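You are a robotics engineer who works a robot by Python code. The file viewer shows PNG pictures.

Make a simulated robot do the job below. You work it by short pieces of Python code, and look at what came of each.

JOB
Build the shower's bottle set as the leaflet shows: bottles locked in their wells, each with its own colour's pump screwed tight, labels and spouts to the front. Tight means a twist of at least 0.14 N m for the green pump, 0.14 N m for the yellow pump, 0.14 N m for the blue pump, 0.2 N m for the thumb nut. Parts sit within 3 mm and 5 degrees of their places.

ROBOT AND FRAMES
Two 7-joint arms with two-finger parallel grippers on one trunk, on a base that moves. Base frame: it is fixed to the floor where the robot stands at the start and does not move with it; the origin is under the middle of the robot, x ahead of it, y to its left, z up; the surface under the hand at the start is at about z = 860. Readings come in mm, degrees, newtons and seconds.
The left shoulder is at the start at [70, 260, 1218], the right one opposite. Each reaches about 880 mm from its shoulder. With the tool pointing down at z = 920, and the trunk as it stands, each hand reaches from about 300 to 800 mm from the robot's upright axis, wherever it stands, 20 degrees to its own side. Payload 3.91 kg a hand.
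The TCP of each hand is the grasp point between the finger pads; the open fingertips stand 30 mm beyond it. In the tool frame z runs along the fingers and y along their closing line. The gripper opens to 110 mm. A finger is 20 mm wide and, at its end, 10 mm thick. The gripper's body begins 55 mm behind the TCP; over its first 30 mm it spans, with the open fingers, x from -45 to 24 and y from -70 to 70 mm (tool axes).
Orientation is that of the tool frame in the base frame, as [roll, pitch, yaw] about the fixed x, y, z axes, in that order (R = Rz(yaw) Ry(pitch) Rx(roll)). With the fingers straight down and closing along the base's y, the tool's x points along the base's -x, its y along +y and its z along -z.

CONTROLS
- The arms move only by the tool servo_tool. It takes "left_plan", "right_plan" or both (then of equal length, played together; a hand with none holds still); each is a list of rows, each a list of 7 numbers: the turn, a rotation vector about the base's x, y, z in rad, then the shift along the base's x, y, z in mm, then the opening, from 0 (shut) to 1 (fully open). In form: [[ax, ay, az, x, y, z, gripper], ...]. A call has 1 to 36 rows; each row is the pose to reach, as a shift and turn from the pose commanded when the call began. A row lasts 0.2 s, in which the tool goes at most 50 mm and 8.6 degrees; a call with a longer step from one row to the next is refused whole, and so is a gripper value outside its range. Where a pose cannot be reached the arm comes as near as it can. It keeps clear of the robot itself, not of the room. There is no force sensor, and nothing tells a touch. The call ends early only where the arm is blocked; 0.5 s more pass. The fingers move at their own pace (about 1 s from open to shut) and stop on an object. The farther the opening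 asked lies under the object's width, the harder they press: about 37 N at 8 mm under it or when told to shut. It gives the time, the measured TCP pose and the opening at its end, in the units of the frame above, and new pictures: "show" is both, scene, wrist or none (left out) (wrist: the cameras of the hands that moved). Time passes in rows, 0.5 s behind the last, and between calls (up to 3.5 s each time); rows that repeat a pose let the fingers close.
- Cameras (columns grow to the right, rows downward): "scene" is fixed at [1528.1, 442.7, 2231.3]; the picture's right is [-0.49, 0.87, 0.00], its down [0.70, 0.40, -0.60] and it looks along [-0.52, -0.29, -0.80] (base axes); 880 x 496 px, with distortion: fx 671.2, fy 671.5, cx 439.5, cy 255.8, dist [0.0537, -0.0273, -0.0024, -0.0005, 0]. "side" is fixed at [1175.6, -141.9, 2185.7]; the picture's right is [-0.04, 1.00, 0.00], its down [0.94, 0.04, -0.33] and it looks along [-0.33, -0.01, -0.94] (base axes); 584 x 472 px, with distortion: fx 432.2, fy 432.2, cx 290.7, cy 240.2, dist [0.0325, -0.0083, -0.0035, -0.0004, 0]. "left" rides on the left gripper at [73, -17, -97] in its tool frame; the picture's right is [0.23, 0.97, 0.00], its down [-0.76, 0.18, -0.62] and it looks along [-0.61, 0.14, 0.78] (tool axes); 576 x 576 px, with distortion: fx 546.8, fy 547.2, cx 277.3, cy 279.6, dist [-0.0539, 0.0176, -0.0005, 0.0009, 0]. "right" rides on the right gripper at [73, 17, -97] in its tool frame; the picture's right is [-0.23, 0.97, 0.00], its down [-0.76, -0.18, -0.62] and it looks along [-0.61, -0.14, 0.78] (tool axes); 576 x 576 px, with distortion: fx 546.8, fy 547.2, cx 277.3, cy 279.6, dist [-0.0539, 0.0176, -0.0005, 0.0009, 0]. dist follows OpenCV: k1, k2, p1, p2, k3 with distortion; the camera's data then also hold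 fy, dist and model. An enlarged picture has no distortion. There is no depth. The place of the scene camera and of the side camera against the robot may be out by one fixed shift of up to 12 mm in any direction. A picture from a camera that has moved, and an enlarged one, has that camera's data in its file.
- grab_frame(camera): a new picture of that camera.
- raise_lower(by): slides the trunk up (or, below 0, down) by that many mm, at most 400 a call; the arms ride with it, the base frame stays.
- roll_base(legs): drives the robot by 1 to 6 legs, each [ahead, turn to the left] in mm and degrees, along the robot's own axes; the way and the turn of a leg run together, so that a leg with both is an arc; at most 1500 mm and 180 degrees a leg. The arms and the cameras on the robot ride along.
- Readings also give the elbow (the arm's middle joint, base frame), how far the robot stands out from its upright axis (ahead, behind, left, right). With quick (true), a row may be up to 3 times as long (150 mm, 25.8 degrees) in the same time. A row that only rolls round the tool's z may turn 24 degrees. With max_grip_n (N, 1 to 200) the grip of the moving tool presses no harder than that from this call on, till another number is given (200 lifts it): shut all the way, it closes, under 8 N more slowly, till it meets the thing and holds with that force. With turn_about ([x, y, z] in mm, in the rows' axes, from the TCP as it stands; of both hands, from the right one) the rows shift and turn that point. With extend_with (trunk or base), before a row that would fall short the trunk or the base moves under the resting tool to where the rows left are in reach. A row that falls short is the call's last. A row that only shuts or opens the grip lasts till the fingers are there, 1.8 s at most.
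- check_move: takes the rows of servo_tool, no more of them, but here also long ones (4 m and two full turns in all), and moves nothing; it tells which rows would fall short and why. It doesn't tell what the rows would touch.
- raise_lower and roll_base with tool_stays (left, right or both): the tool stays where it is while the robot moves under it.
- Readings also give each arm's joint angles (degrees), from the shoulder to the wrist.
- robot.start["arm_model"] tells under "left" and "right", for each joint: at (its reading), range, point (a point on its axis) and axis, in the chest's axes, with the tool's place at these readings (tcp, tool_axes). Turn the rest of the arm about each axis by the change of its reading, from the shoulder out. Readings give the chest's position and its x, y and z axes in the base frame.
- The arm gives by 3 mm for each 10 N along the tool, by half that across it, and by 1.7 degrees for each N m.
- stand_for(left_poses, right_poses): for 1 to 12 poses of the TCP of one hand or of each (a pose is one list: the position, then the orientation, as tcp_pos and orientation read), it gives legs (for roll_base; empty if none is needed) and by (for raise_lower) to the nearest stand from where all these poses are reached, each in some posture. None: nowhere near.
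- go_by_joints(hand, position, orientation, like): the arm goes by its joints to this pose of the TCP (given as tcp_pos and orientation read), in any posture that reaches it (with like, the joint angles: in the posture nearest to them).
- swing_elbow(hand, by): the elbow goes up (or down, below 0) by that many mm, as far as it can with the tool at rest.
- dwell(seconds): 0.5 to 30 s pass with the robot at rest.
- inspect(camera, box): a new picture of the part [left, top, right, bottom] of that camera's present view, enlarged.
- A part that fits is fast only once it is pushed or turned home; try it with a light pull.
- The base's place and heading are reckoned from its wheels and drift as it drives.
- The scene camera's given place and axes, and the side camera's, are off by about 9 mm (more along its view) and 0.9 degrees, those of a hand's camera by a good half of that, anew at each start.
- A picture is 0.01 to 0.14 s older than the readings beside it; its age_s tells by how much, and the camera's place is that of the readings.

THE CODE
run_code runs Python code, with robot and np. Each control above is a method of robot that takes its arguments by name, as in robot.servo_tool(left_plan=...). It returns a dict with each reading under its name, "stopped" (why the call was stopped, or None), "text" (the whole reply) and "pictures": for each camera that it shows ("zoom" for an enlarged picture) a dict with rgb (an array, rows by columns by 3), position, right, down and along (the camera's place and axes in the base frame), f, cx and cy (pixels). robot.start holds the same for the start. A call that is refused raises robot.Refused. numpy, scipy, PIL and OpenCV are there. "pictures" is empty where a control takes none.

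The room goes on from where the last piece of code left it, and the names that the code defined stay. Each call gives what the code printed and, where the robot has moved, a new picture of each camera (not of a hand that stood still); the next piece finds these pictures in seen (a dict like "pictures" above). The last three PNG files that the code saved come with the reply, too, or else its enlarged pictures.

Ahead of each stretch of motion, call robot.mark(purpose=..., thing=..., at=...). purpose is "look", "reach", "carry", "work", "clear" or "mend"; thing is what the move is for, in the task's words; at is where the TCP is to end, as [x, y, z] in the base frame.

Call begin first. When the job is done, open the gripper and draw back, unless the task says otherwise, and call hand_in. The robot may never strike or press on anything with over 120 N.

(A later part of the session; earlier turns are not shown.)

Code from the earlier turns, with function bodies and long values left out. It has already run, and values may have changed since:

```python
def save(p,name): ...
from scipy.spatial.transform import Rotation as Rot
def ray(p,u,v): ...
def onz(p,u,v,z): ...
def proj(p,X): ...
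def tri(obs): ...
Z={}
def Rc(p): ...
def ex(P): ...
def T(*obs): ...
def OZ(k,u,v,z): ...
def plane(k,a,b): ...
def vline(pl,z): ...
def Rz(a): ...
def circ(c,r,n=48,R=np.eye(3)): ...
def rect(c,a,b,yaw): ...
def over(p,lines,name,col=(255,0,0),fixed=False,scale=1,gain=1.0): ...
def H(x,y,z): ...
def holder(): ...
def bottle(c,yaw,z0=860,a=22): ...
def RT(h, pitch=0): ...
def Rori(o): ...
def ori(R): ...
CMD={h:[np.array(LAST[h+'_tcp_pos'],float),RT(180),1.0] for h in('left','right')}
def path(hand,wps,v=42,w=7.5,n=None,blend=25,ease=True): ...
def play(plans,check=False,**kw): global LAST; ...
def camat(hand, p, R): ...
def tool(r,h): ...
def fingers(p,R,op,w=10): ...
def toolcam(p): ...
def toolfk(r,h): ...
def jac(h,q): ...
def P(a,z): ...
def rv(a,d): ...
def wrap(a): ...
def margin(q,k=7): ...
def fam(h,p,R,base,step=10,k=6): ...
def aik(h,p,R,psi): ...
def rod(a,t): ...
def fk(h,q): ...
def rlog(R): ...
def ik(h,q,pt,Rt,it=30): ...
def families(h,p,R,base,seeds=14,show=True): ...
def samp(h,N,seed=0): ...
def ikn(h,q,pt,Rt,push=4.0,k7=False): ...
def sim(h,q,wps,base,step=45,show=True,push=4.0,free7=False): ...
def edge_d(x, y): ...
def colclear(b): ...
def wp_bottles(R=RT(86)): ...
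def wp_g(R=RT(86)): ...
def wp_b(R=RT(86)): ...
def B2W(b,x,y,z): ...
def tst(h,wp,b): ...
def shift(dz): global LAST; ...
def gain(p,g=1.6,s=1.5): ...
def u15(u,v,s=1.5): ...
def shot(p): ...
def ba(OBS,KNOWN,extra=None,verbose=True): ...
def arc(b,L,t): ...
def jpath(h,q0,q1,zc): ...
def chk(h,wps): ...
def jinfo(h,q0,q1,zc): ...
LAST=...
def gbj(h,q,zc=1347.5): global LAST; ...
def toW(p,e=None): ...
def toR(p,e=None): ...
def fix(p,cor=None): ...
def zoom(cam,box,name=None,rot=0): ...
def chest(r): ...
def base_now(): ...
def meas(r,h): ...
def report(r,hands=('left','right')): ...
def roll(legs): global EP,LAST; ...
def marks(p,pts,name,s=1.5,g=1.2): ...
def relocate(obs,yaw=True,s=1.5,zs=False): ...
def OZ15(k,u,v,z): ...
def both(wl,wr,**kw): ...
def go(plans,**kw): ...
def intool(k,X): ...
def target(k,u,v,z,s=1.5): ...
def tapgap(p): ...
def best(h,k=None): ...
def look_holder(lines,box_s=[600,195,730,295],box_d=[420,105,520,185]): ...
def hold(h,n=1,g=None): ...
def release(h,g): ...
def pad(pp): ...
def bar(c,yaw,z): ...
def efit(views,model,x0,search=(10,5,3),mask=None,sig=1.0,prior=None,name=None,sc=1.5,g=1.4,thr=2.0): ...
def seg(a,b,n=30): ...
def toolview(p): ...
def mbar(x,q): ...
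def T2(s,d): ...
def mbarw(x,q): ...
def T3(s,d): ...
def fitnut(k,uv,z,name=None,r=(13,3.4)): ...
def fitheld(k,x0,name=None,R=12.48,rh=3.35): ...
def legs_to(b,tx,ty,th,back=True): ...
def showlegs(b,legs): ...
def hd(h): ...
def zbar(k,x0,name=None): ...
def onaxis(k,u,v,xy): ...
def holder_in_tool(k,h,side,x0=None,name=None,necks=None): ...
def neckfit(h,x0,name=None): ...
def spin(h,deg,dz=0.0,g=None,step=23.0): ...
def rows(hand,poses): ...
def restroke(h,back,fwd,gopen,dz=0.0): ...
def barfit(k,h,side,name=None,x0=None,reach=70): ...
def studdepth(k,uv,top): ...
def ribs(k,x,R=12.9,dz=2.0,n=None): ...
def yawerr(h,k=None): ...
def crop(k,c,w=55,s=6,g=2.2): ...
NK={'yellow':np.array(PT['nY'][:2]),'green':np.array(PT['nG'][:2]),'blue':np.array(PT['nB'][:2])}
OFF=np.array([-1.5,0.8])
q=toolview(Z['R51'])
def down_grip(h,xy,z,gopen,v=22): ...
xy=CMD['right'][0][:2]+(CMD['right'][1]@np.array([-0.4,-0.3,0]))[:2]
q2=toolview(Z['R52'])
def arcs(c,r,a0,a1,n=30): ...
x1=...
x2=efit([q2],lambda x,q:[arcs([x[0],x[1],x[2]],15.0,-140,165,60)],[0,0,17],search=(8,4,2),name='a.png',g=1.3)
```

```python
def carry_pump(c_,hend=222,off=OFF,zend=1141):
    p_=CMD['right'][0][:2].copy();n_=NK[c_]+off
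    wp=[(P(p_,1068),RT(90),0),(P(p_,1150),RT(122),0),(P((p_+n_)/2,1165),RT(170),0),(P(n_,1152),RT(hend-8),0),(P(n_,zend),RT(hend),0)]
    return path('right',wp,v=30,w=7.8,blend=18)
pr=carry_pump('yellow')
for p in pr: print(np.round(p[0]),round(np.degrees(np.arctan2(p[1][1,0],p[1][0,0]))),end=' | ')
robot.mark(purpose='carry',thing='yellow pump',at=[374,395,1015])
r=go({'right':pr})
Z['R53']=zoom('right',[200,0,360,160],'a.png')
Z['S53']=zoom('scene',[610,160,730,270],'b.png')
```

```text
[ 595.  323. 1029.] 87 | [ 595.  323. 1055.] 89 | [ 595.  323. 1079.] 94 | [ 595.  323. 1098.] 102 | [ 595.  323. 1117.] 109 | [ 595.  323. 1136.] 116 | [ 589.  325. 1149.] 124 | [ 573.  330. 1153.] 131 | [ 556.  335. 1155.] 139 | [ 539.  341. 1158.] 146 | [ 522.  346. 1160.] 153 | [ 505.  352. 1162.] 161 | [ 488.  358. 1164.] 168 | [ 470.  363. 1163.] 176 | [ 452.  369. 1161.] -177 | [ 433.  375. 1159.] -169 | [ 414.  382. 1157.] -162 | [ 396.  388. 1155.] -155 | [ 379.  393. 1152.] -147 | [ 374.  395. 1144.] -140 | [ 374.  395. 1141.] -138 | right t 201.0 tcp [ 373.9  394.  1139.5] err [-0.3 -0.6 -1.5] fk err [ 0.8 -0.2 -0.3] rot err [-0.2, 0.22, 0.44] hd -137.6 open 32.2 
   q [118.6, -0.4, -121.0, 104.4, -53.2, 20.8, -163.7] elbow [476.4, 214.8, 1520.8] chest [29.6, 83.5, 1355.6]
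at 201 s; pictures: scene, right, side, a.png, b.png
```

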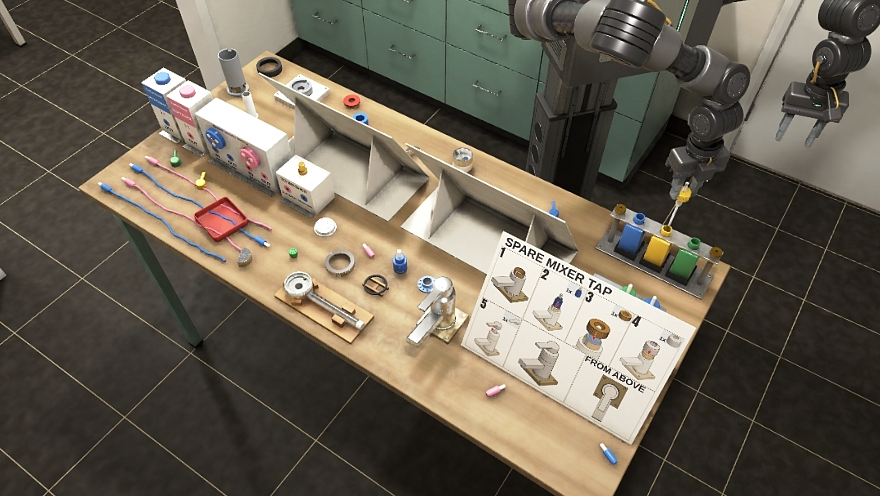

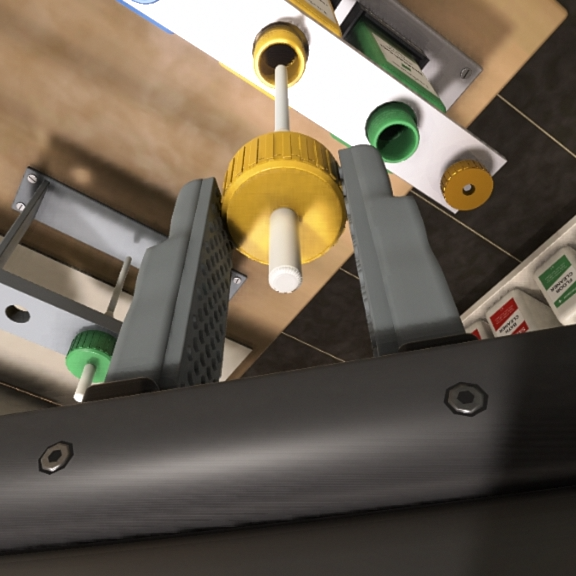

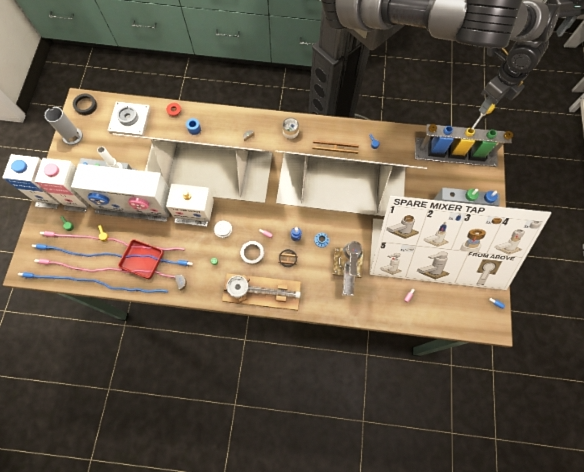

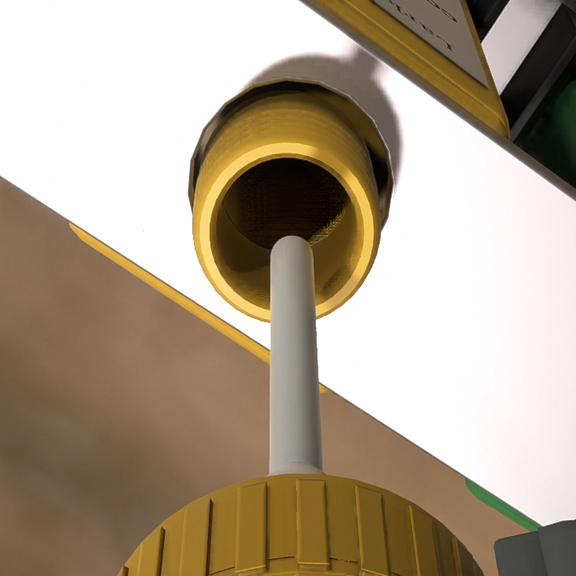

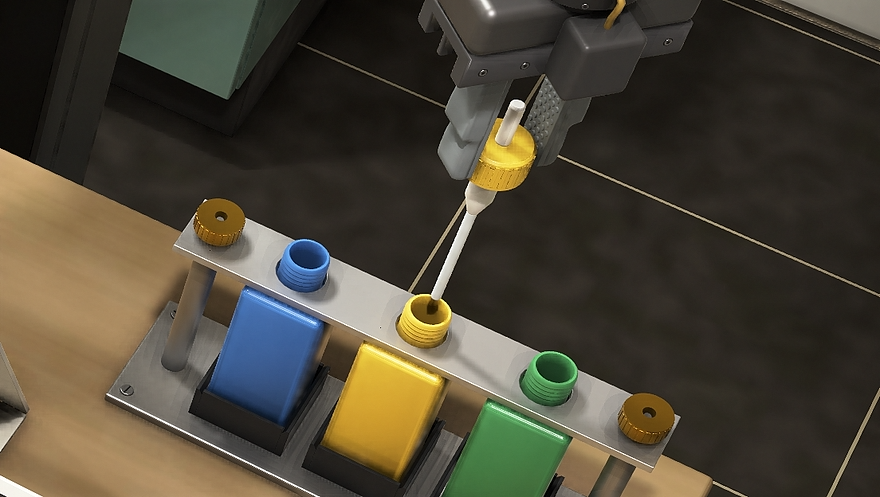

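```python
def neck_off(k,name=None):
    q=toolview(Z[k]);zt=best('right',k)[2]-0.7-991.4
    x=efit([q],lambda x,q:[arcs([x[0],x[1],zt],x[2],-150,175,60)],[0,0,9.6],search=(12,6,3),name=name,g=1.0)
    print('zt',zt,'world corr',(CMD['right'][1]@np.array([x[0],x[1],0]))[:2]);return x
x=neck_off('R53','a.png')
q=toolview(Z['R53'])
print('tube tip',[onz(q,291,252,z) for z in(133,135,137)])
print('scene: neck',OZ('S53',431,309,991.4),'stem tip',OZ('S53',517,104,1139.8+8.7-0.7),'tube tip',OZ('S53',436,297,1139.8-135-0.7))
print(np.degrees(Rot.from_matrix(meas(LAST,'right')[1]@CMD['right'][1].T).as_rotvec()))
```

```text
fit [-1.13, -0.57, 9.77] n 59 med 0.11
zt 147.62544269861098 world corr [1.2 0.3]
tube tip [array([  1.2,   0.4, 133. ]), array([  0.5,   0.3, 135. ]), array([ -0.1,   0.2, 137. ])]
scene: neck [375.4 394.2 991.4] stem tip [ 377.4  393.7 1147.8] tube tip [ 378.1  394.2 1004.1]
[-0.2  0.2  0.4]
at 201 s; pictures: a.png
```

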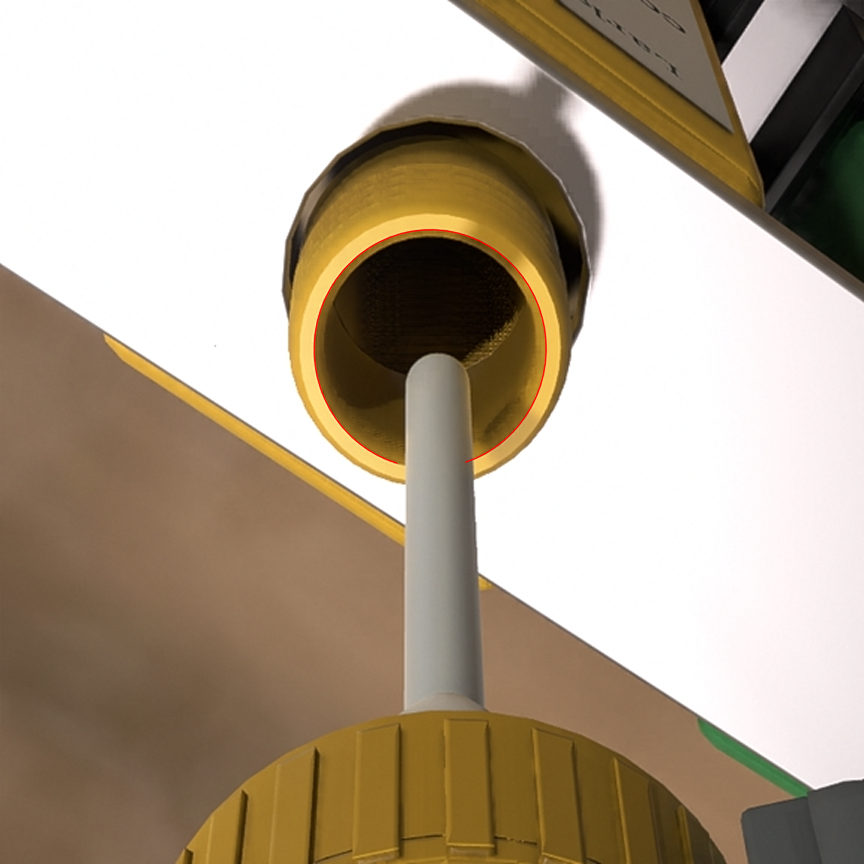

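```python
xy=CMD['right'][0][:2]+[0.0,0.2]
r=go({'right':path('right',[(P(xy,1064),RT(-139),0)],v=24)})
Z['R54']=zoom('right',[200,50,360,210],'a.png')
Z['S54']=zoom('scene',[625,185,715,255],'b.png')
```

```text
right t 202.5 tcp [ 374.4  395.1 1063.7] err [ 0.2  0.3 -0.3] fk err [ 0.1 -0.2  0.8] rot err [-0.2, 0.23, 0.24] hd -138.8 open 32.2 
   q [109.8, -2.4, -125.2, 101.9, -51.2, 12.8, -163.8] elbow [484.0, 240.3, 1462.3] chest [27.7, 83.2, 1354.9]
at 202 s; pictures: scene, right, side, a.png, b.png
```

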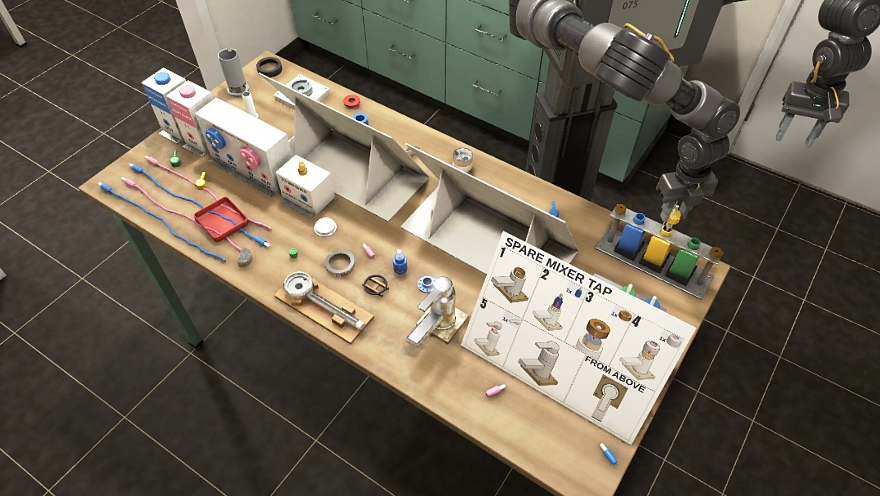

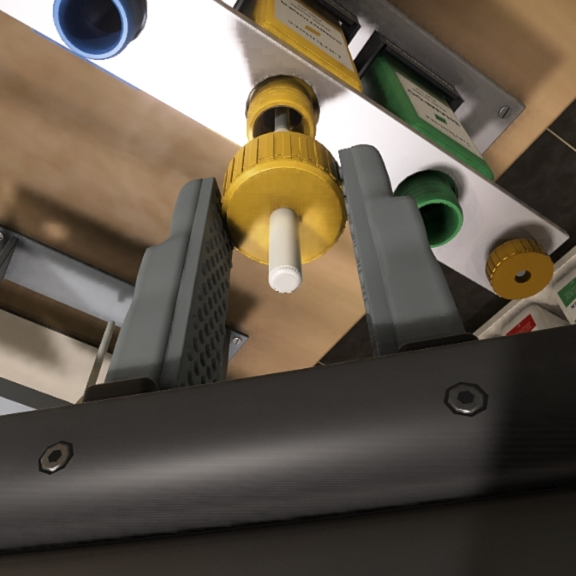

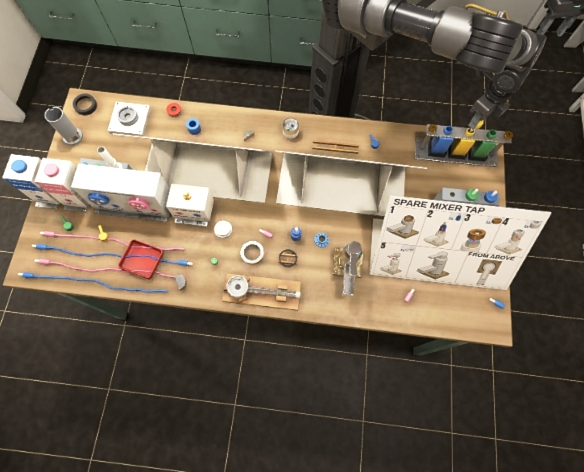

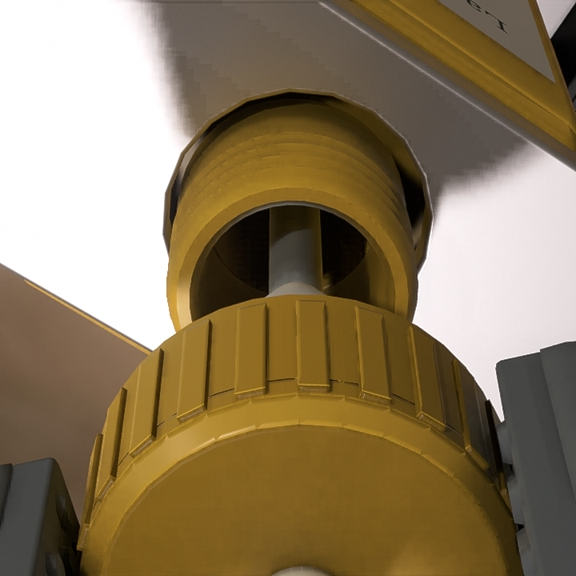

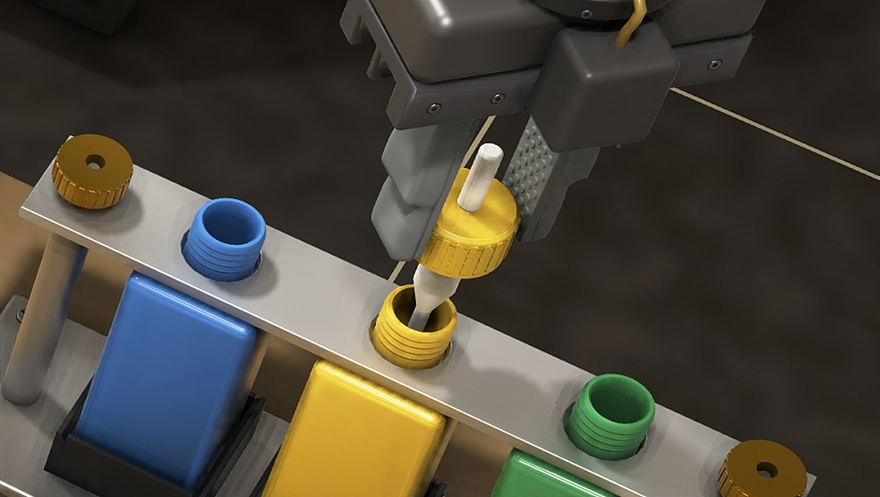

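```python
def neck_off2(k,name=None,a0=-55,a1=80):
    q=toolview(Z[k]);zt=best('right',k)[2]-0.7-991.4
    x=efit([q],lambda x,q:[arcs([x[0],x[1],zt],9.77,a0,a1,40),arcs([x[0],x[1],zt],11.1,a0,a1,40)],[0,0],search=(8,4,2),name=name,g=1.2)
    print('zt',zt,'world corr',(CMD['right'][1]@np.array([x[0],x[1],0]))[:2]);return x
x=neck_off2('R54','a.png')
for dz in(0,-0.7,-1.5):print('scene: neck',OZ('S54',421,309,991.4),'stem tip',OZ('S54',490.5,151,1064.0+8.7+dz))
```

```text
fit [-0.47, -0.36] n 80 med 0.69
zt 71.76607843050476 world corr [0.6 0. ]
scene: neck [376.6 393.3 991.4] stem tip [ 378.4  394.1 1072.7]
scene: neck [376.6 393.3 991.4] stem tip [ 377.7  394.  1072. ]
scene: neck [376.6 393.3 991.4] stem tip [ 376.9  394.  1071.2]
at 202 s; pictures: a.png
```

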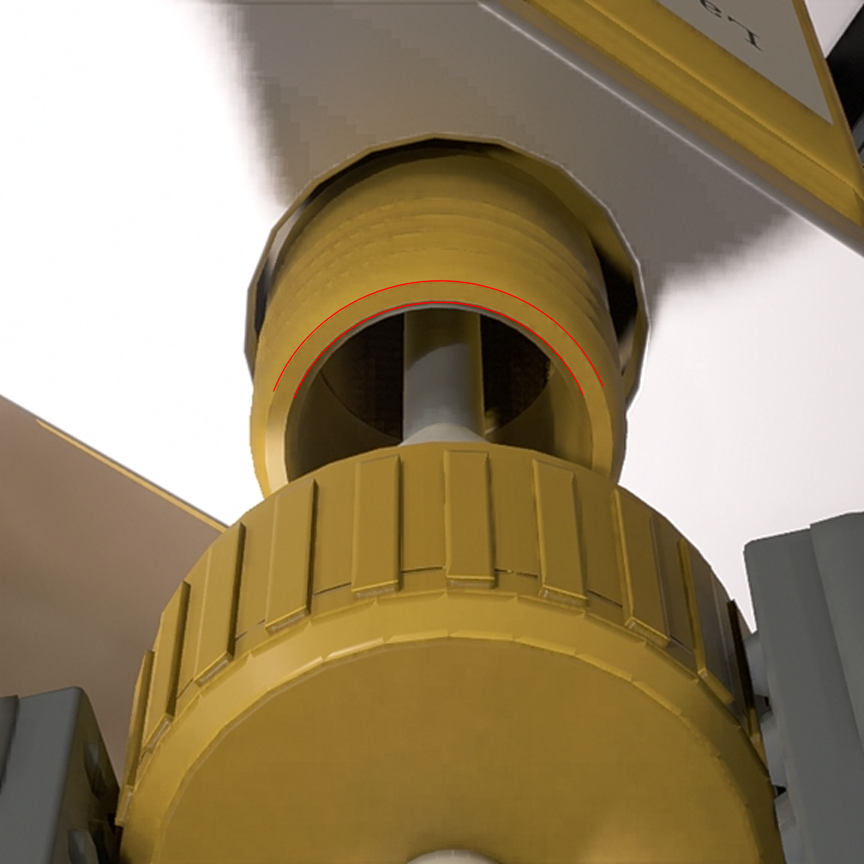

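```python
xy=CMD['right'][0][:2]+[0.1,-0.2]
r=go({'right':path('right',[(P(xy,1030),RT(-140),0),(P(xy,1016),RT(-140),0)],v=12,blend=5)})
Z['R55']=zoom('right',[160,110,410,360],'a.png')
def fitpump(k,x0,name=None):
    return efit([toolview(Z[k])],lambda x,q:[arcs([x[0],x[1],x[2]],14.9,-140,165,60)],x0,search=(8,4,2),name=name,g=1.3)
x=fitpump('R55',[-0.2,0,17.4]);x0=fitpump('R52',[-0.2,0,17.4])
Z['S55']=zoom('scene',[625,185,715,255],'b.png')
```

```text
right t 203.9 tcp [ 374.6  393.4 1021.3] err [ 0.3 -1.2  5.3] fk err [-0.   0.4  5.5] rot err [-0.14, 0.01, 0.04] hd -140.0 open 32.8 
   q [104.5, -3.6, -127.6, 99.1, -50.0, 8.8, -164.2] elbow [485.8, 248.4, 1429.5] chest [27.5, 82.2, 1354.3]
fit [-0.03, -0.01, 16.14] n 60 med 0.23
fit [-0.11, 0.0, 17.39] n 60 med 0.28
at 204 s; pictures: scene, right, side, a.png, b.png
```

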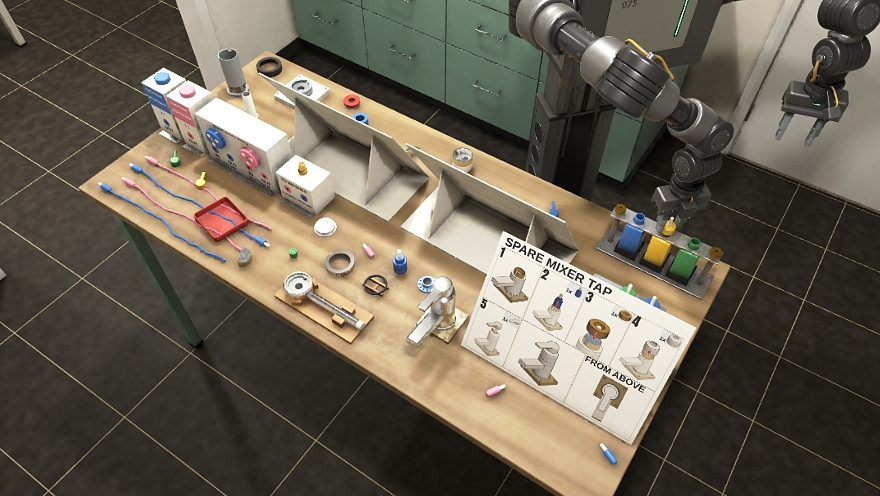

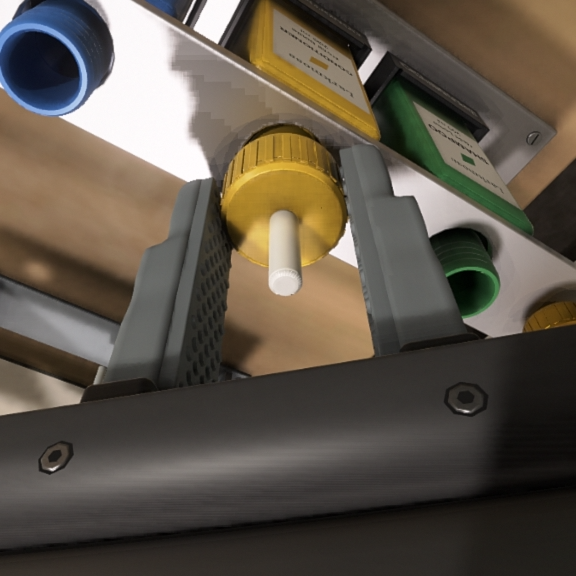

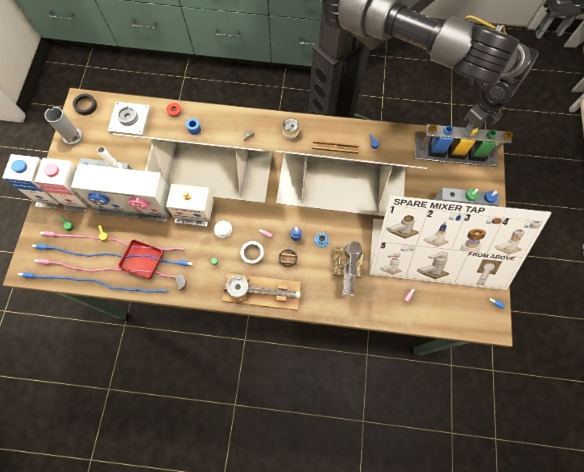

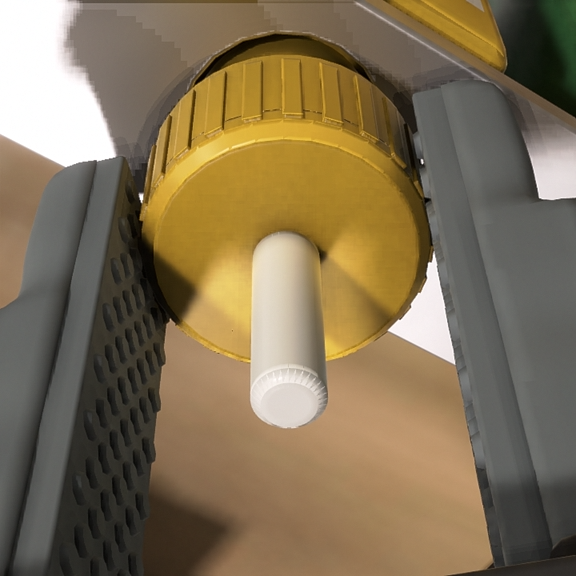

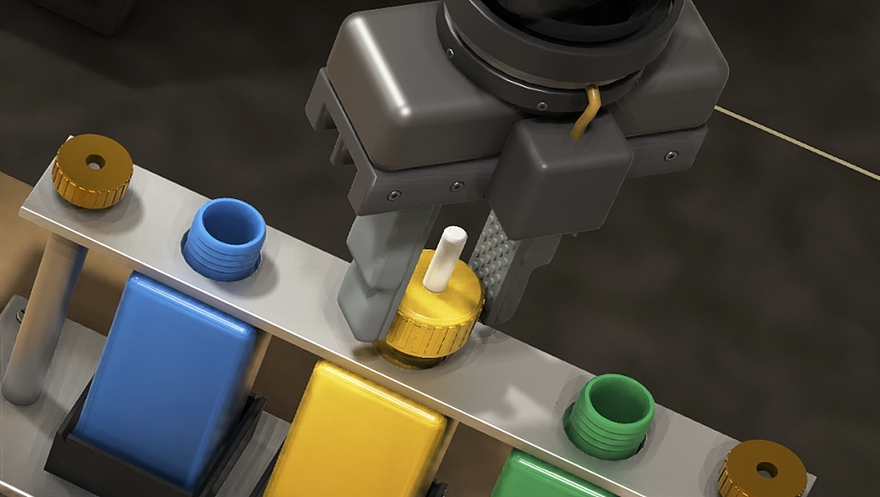

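```python
robot.mark(purpose='work',thing='yellow pump',at=[374,395,1015])
r=go({'right':spin('right',-322)},max_grip_n=16)
Z['R56']=zoom('right',[160,110,410,360],'a.png')
x=fitpump('R56',[-0.1,0,16.1]);print('collar top',best('right','R56')[2]-x[2])
def pribs(k,x,n=None): return ribs(k,x,R=16.9,dz=4.0,n=n)
print(sorted(pribs('R56',x))[-2:],sorted(pribs('R55',[-0.03,0,16.14]))[-2:])
```

```text
right t 207.3 tcp [ 373.9  394.  1016.5] err [-0.4 -0.6  0.5] fk err [-0.2  0.6 -0.1] rot err [-0.12, -0.08, -0.16] hd -102.2 open 32.1 
   q [91.1, 2.2, -108.6, 95.5, -71.7, -0.6, 150.1] elbow [518.6, 233.0, 1358.4] chest [28.4, 84.2, 1360.2]
fit [0.0, -0.0, 13.77] n 60 med 0.29
collar top 1002.5794673409558
[(2399, 25, np.float64(3.23)), (2452, 24, np.float64(2.62))] [(3551, 24, np.float64(2.39)), (3584, 25, np.float64(2.95))]
at 207 s; pictures: scene, right, side, a.png
```

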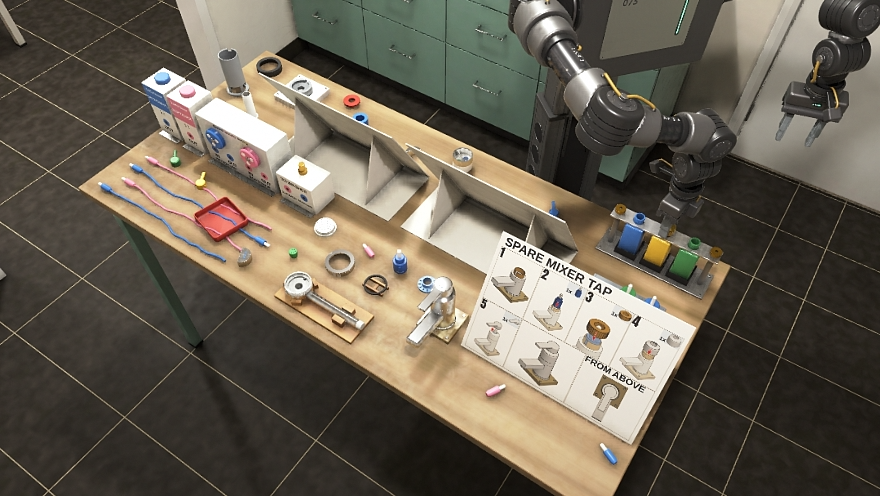

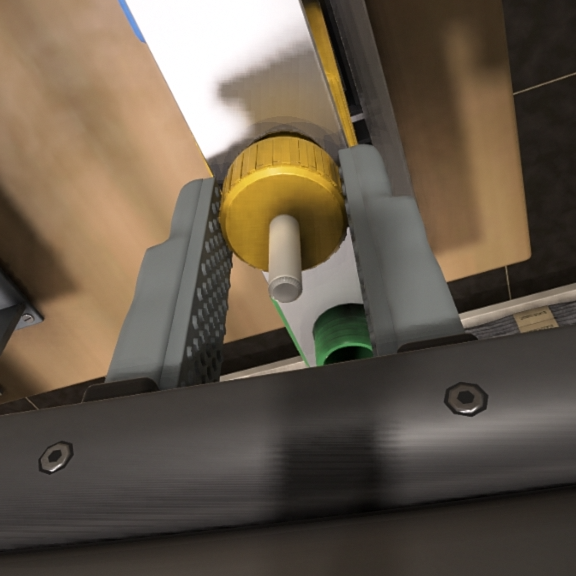

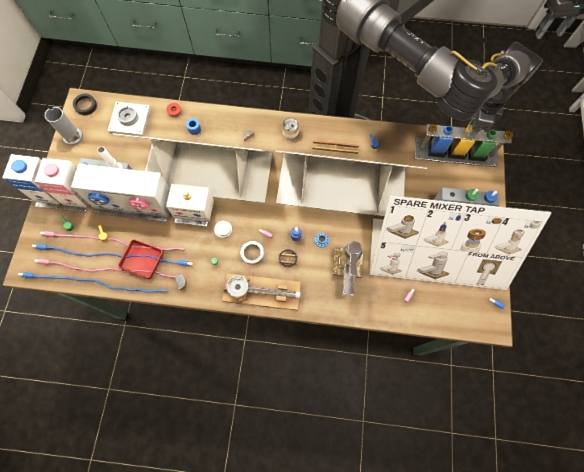

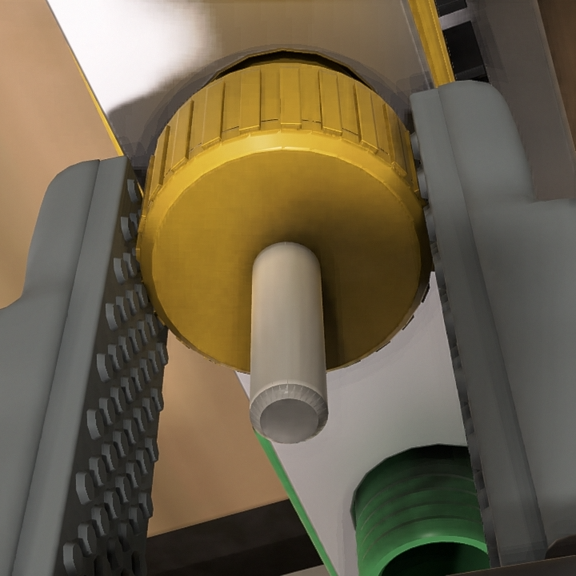

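```python
print(toW(toolcam(Z['R55'])[0]))
def pstroke(h,back,fwd,gopen,up=0.0,pitch=3.0):
    c=[CMD[h][0].copy(),CMD[h][1].copy(),CMD[h][2]];out=[(c[0],c[1],gopen)];CMD[h][2]=gopen
    out+=spin(h,back,dz=up);CMD[h]=[out[-1][0],out[-1][1],gopen]
    out.append((out[-1][0],out[-1][1],0.0));CMD[h]=[out[-1][0],out[-1][1],0.0]
    out+=spin(h,-fwd,dz=-pitch*fwd/360);CMD[h]=c;return out
pr=pstroke('right',315,315,0.39,up=2.0)
try:
    r=go({'right':pr})
    Z['R57']=zoom('right',[160,110,410,360],'a.png')
    x=fitpump('R57',[-0.1,0,15.5]);print('collar top',best('right','R57')[2]-x[2],pribs('R57',x,24))
except robot.Refused as e: print(e)
```

```text
[ 374.9  393.6 1020. ]
right t 215.8 tcp [ 374.4  394.1 1014.6] err [ 0.1 -0.5 -0.8] fk err [-0.9 -0.3 -1.7] rot err [0.04, 0.2, -0.26] hd -102.3 open 32.1 
   q [90.1, 2.6, -107.9, 95.3, -72.0, -1.4, 149.6] elbow [519.5, 231.3, 1354.0] chest [28.3, 83.7, 1362.1]
fit [0.32, 0.03, 14.22] n 60 med 0.24
collar top 1000.2623937077153 [(3121, 24, np.float64(2.76))]
at 216 s; pictures: scene, side, a.png
```

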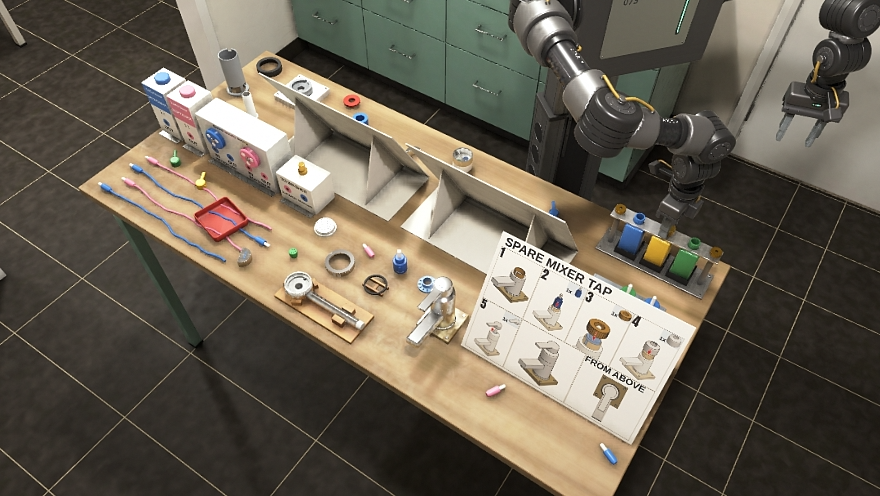

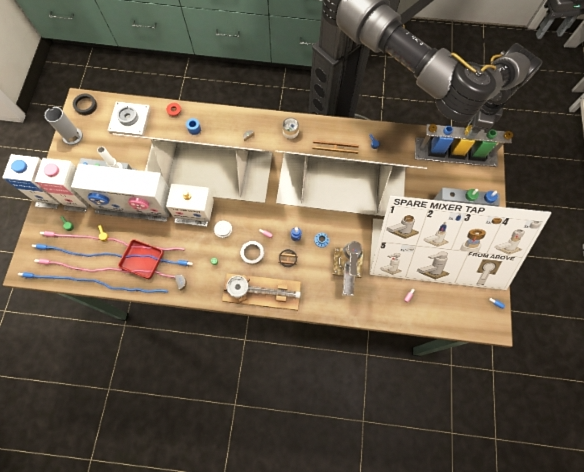

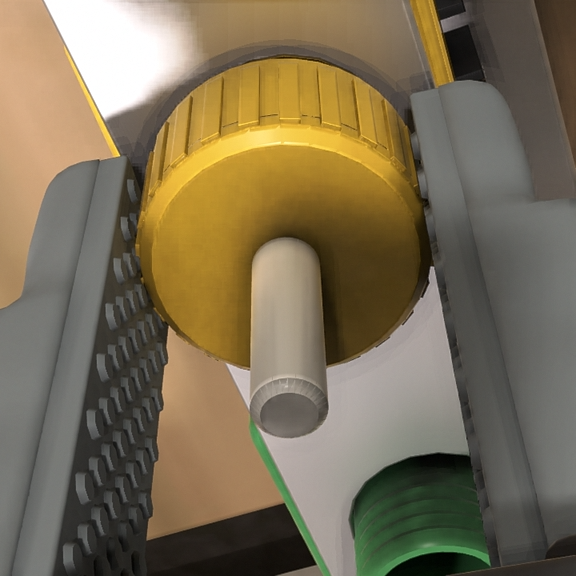

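```python
pr=pstroke('right',315,315,0.39,up=1.5)
r=go({'right':pr})
Z['R58']=zoom('right',[160,110,410,360],'a.png')
x=fitpump('R58',[-0.1,0,15.5]);print('collar top',best('right','R58')[2]-x[2],pribs('R58',x,24))
Z['S58']=zoom('scene',[625,185,715,255],'b.png')
```

```text
right t 224.1 tcp [ 374.8  395.  1013.4] err [ 0.5  0.4 -0.9] fk err [ 0.1 -0.5  0. ] rot err [-0.06, 0.22, 0.04] hd -102.0 open 32.1 
   q [91.8, 2.5, -108.9, 95.9, -71.0, 0.1, 150.1] elbow [517.5, 233.8, 1358.3] chest [27.8, 83.2, 1355.2]
fit [1.47, 0.32, 14.53] n 60 med 0.75
collar top 999.4119095778029 [(2776, 24, np.float64(3.14))]
at 224 s; pictures: scene, side, a.png, b.png
```

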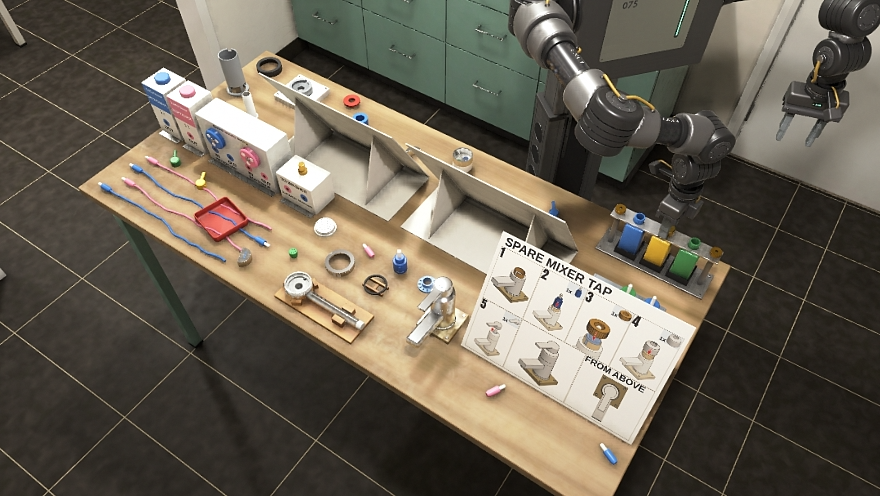

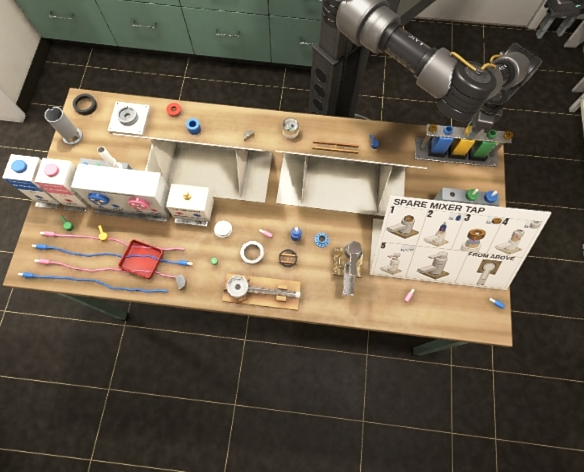

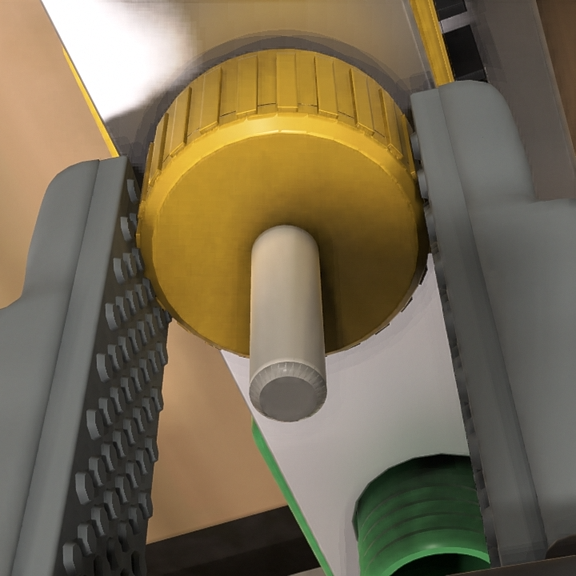

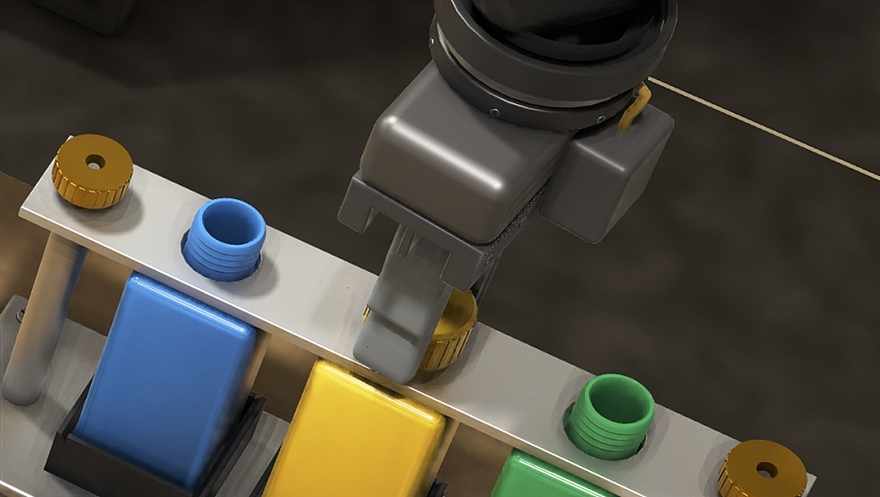

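```python
def fitpump(k,x0,name=None):
    q=toolview(Z[k])
    return efit([q],lambda x,q:[arcs([x[0],x[1],x[2]],14.9,-140,165,60),circ([x[0],x[1],x[2]-26.1],2.45,24)],x0,search=(6,3,2),name=name,g=1.3)
for k,x0 in[('R55',[0,0,16.1]),('R56',[0,0,13.8]),('R57',[0.3,0,14.2]),('R58',[0.6,0,16.3])]:
    x=fitpump(k,x0,'a.png');print(k,toW(toolcam(Z[k])[0])[2]-x[2])
print('collar top',best('right','R58')[2]-x[2],pribs('R58',x,24))
```

```text
fit [0.07, 0.01, 15.93] n 77 med 0.33
R55 1004.0890058225609
fit [0.12, 0.02, 13.52] n 76 med 0.46
R56 1003.1252976451002
fit [0.42, 0.04, 14.02] n 75 med 0.4
R57 1001.1358291125275
fit [0.79, 0.08, 15.97] n 77 med 0.38
R58 998.1691390580742
collar top 997.973019851513 [(2771, 24, np.float64(3.19))]
at 224 s; pictures: a.png
```

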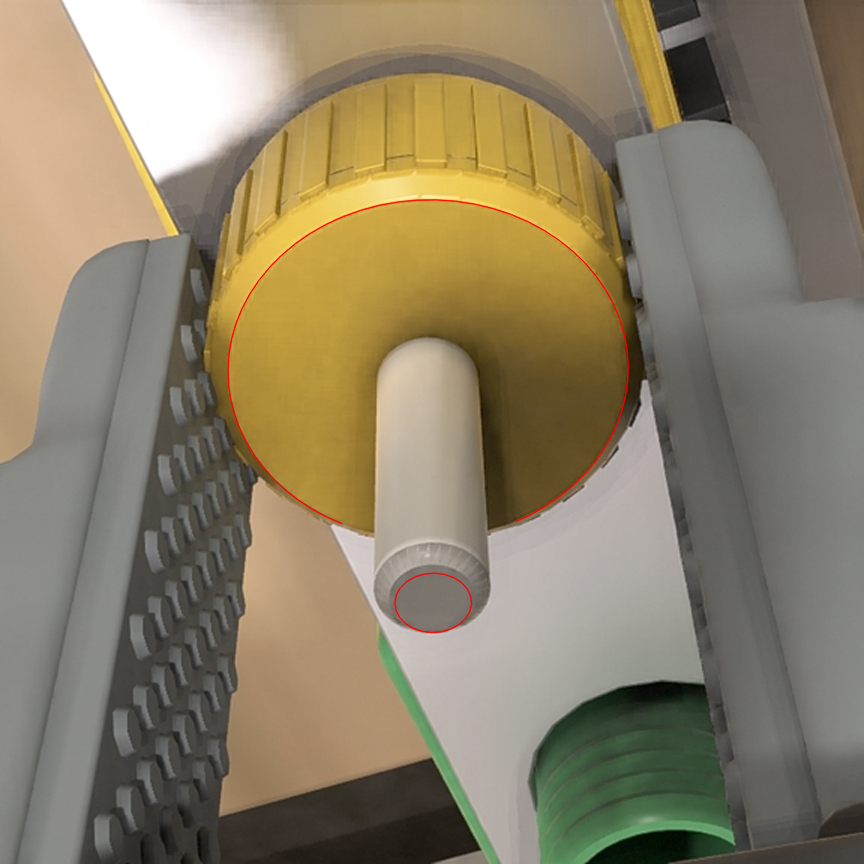

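```python
pr=pstroke('right',300,172,0.39,up=0.0,pitch=2.2)
r=go({'right':pr})
Z['R59']=zoom('right',[160,110,410,360],'a.png')
x=fitpump('R59',[0.3,0,16.8],'b.png');print('collar top',best('right','R59')[2]-x[2],pribs('R59',x,24))
```

```text
right t 231.3 tcp [ 373.6  396.1 1013.7] err [-0.7  1.5  0.5] fk err [-0.5  0.2  0.7] rot err [0.13, -0.27, 0.44] hd 26.4 open 32.3 
   q [92.2, 1.8, -110.8, 96.0, -69.3, -0.3, 22.4] elbow [518.0, 234.9, 1365.1] chest [28.2, 83.6, 1360.6]
fit [-0.6, -0.04, 16.68] n 80 med 0.65
collar top 996.9282202286905 [(1454, 24, np.float64(-2.06))]
at 231 s; pictures: scene, right, side, a.png, b.png
```

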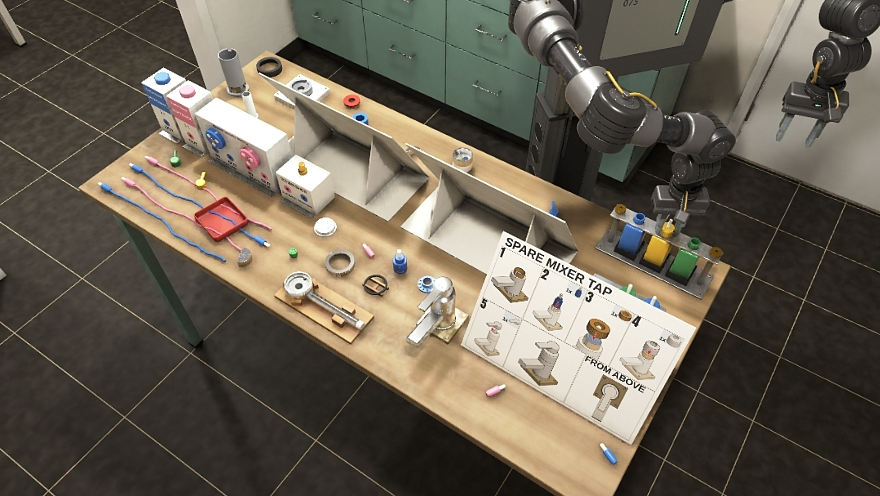

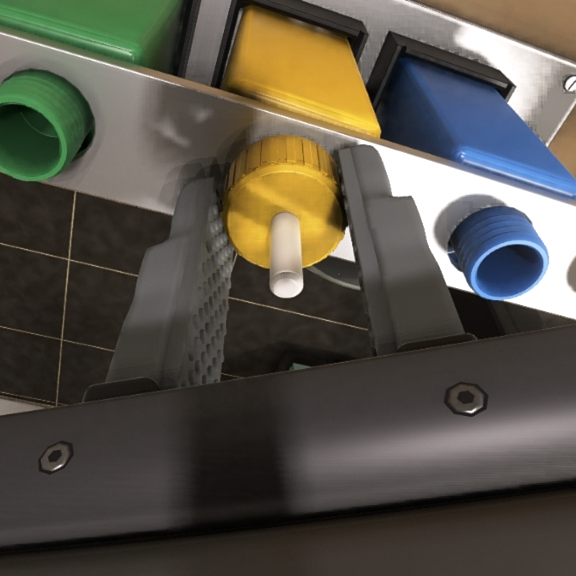

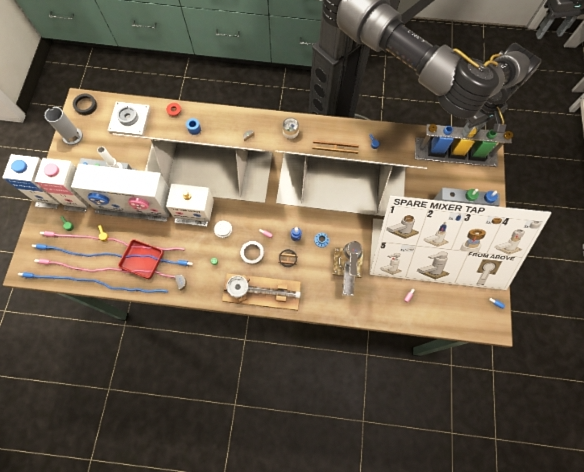

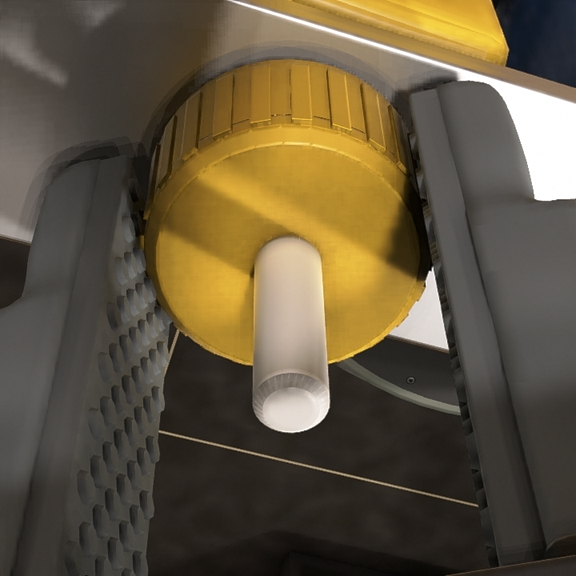

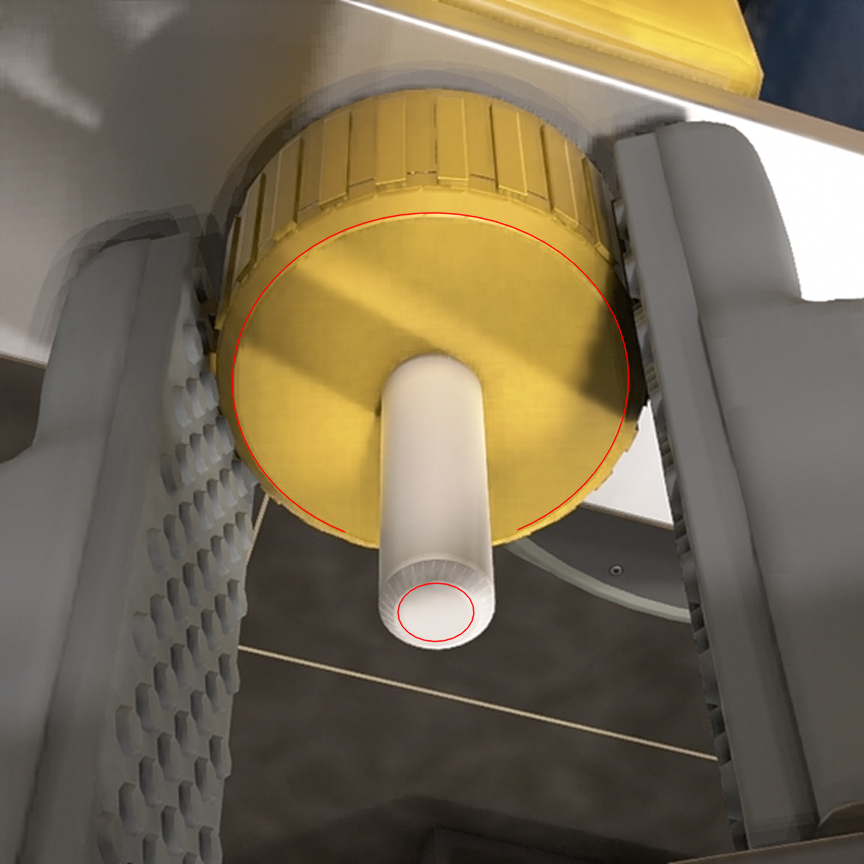

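```python
r=go({'right':spin('right',-10,step=9)},max_grip_n=18)
Z['R60']=zoom('right',[160,110,410,360],'a.png')
x=fitpump('R60',[-0.9,0,16.6]);print('collar top',best('right','R60')[2]-x[2],pribs('R60',x,24),yawerr('right','R60'))
```

```text
right t 232.8 tcp [ 372.8  394.4 1013.4] err [-1.5 -0.2  0.2] fk err [-1.5 -1.3 -0.2] rot err [0.03, -0.1, 0.44] hd 16.4 open 32.2 
   q [91.2, 2.3, -109.4, 95.9, -70.6, -0.9, 31.8] elbow [517.7, 234.4, 1359.3] chest [27.3, 83.1, 1360.2]
fit [1.62, 0.16, 14.9] n 61 med 0.77
collar top 998.0871465660601 [(1716, 24, np.float64(-5.53))] [0.44, 0.47, 0.44]
at 233 s; pictures: scene, right, side, a.png
```

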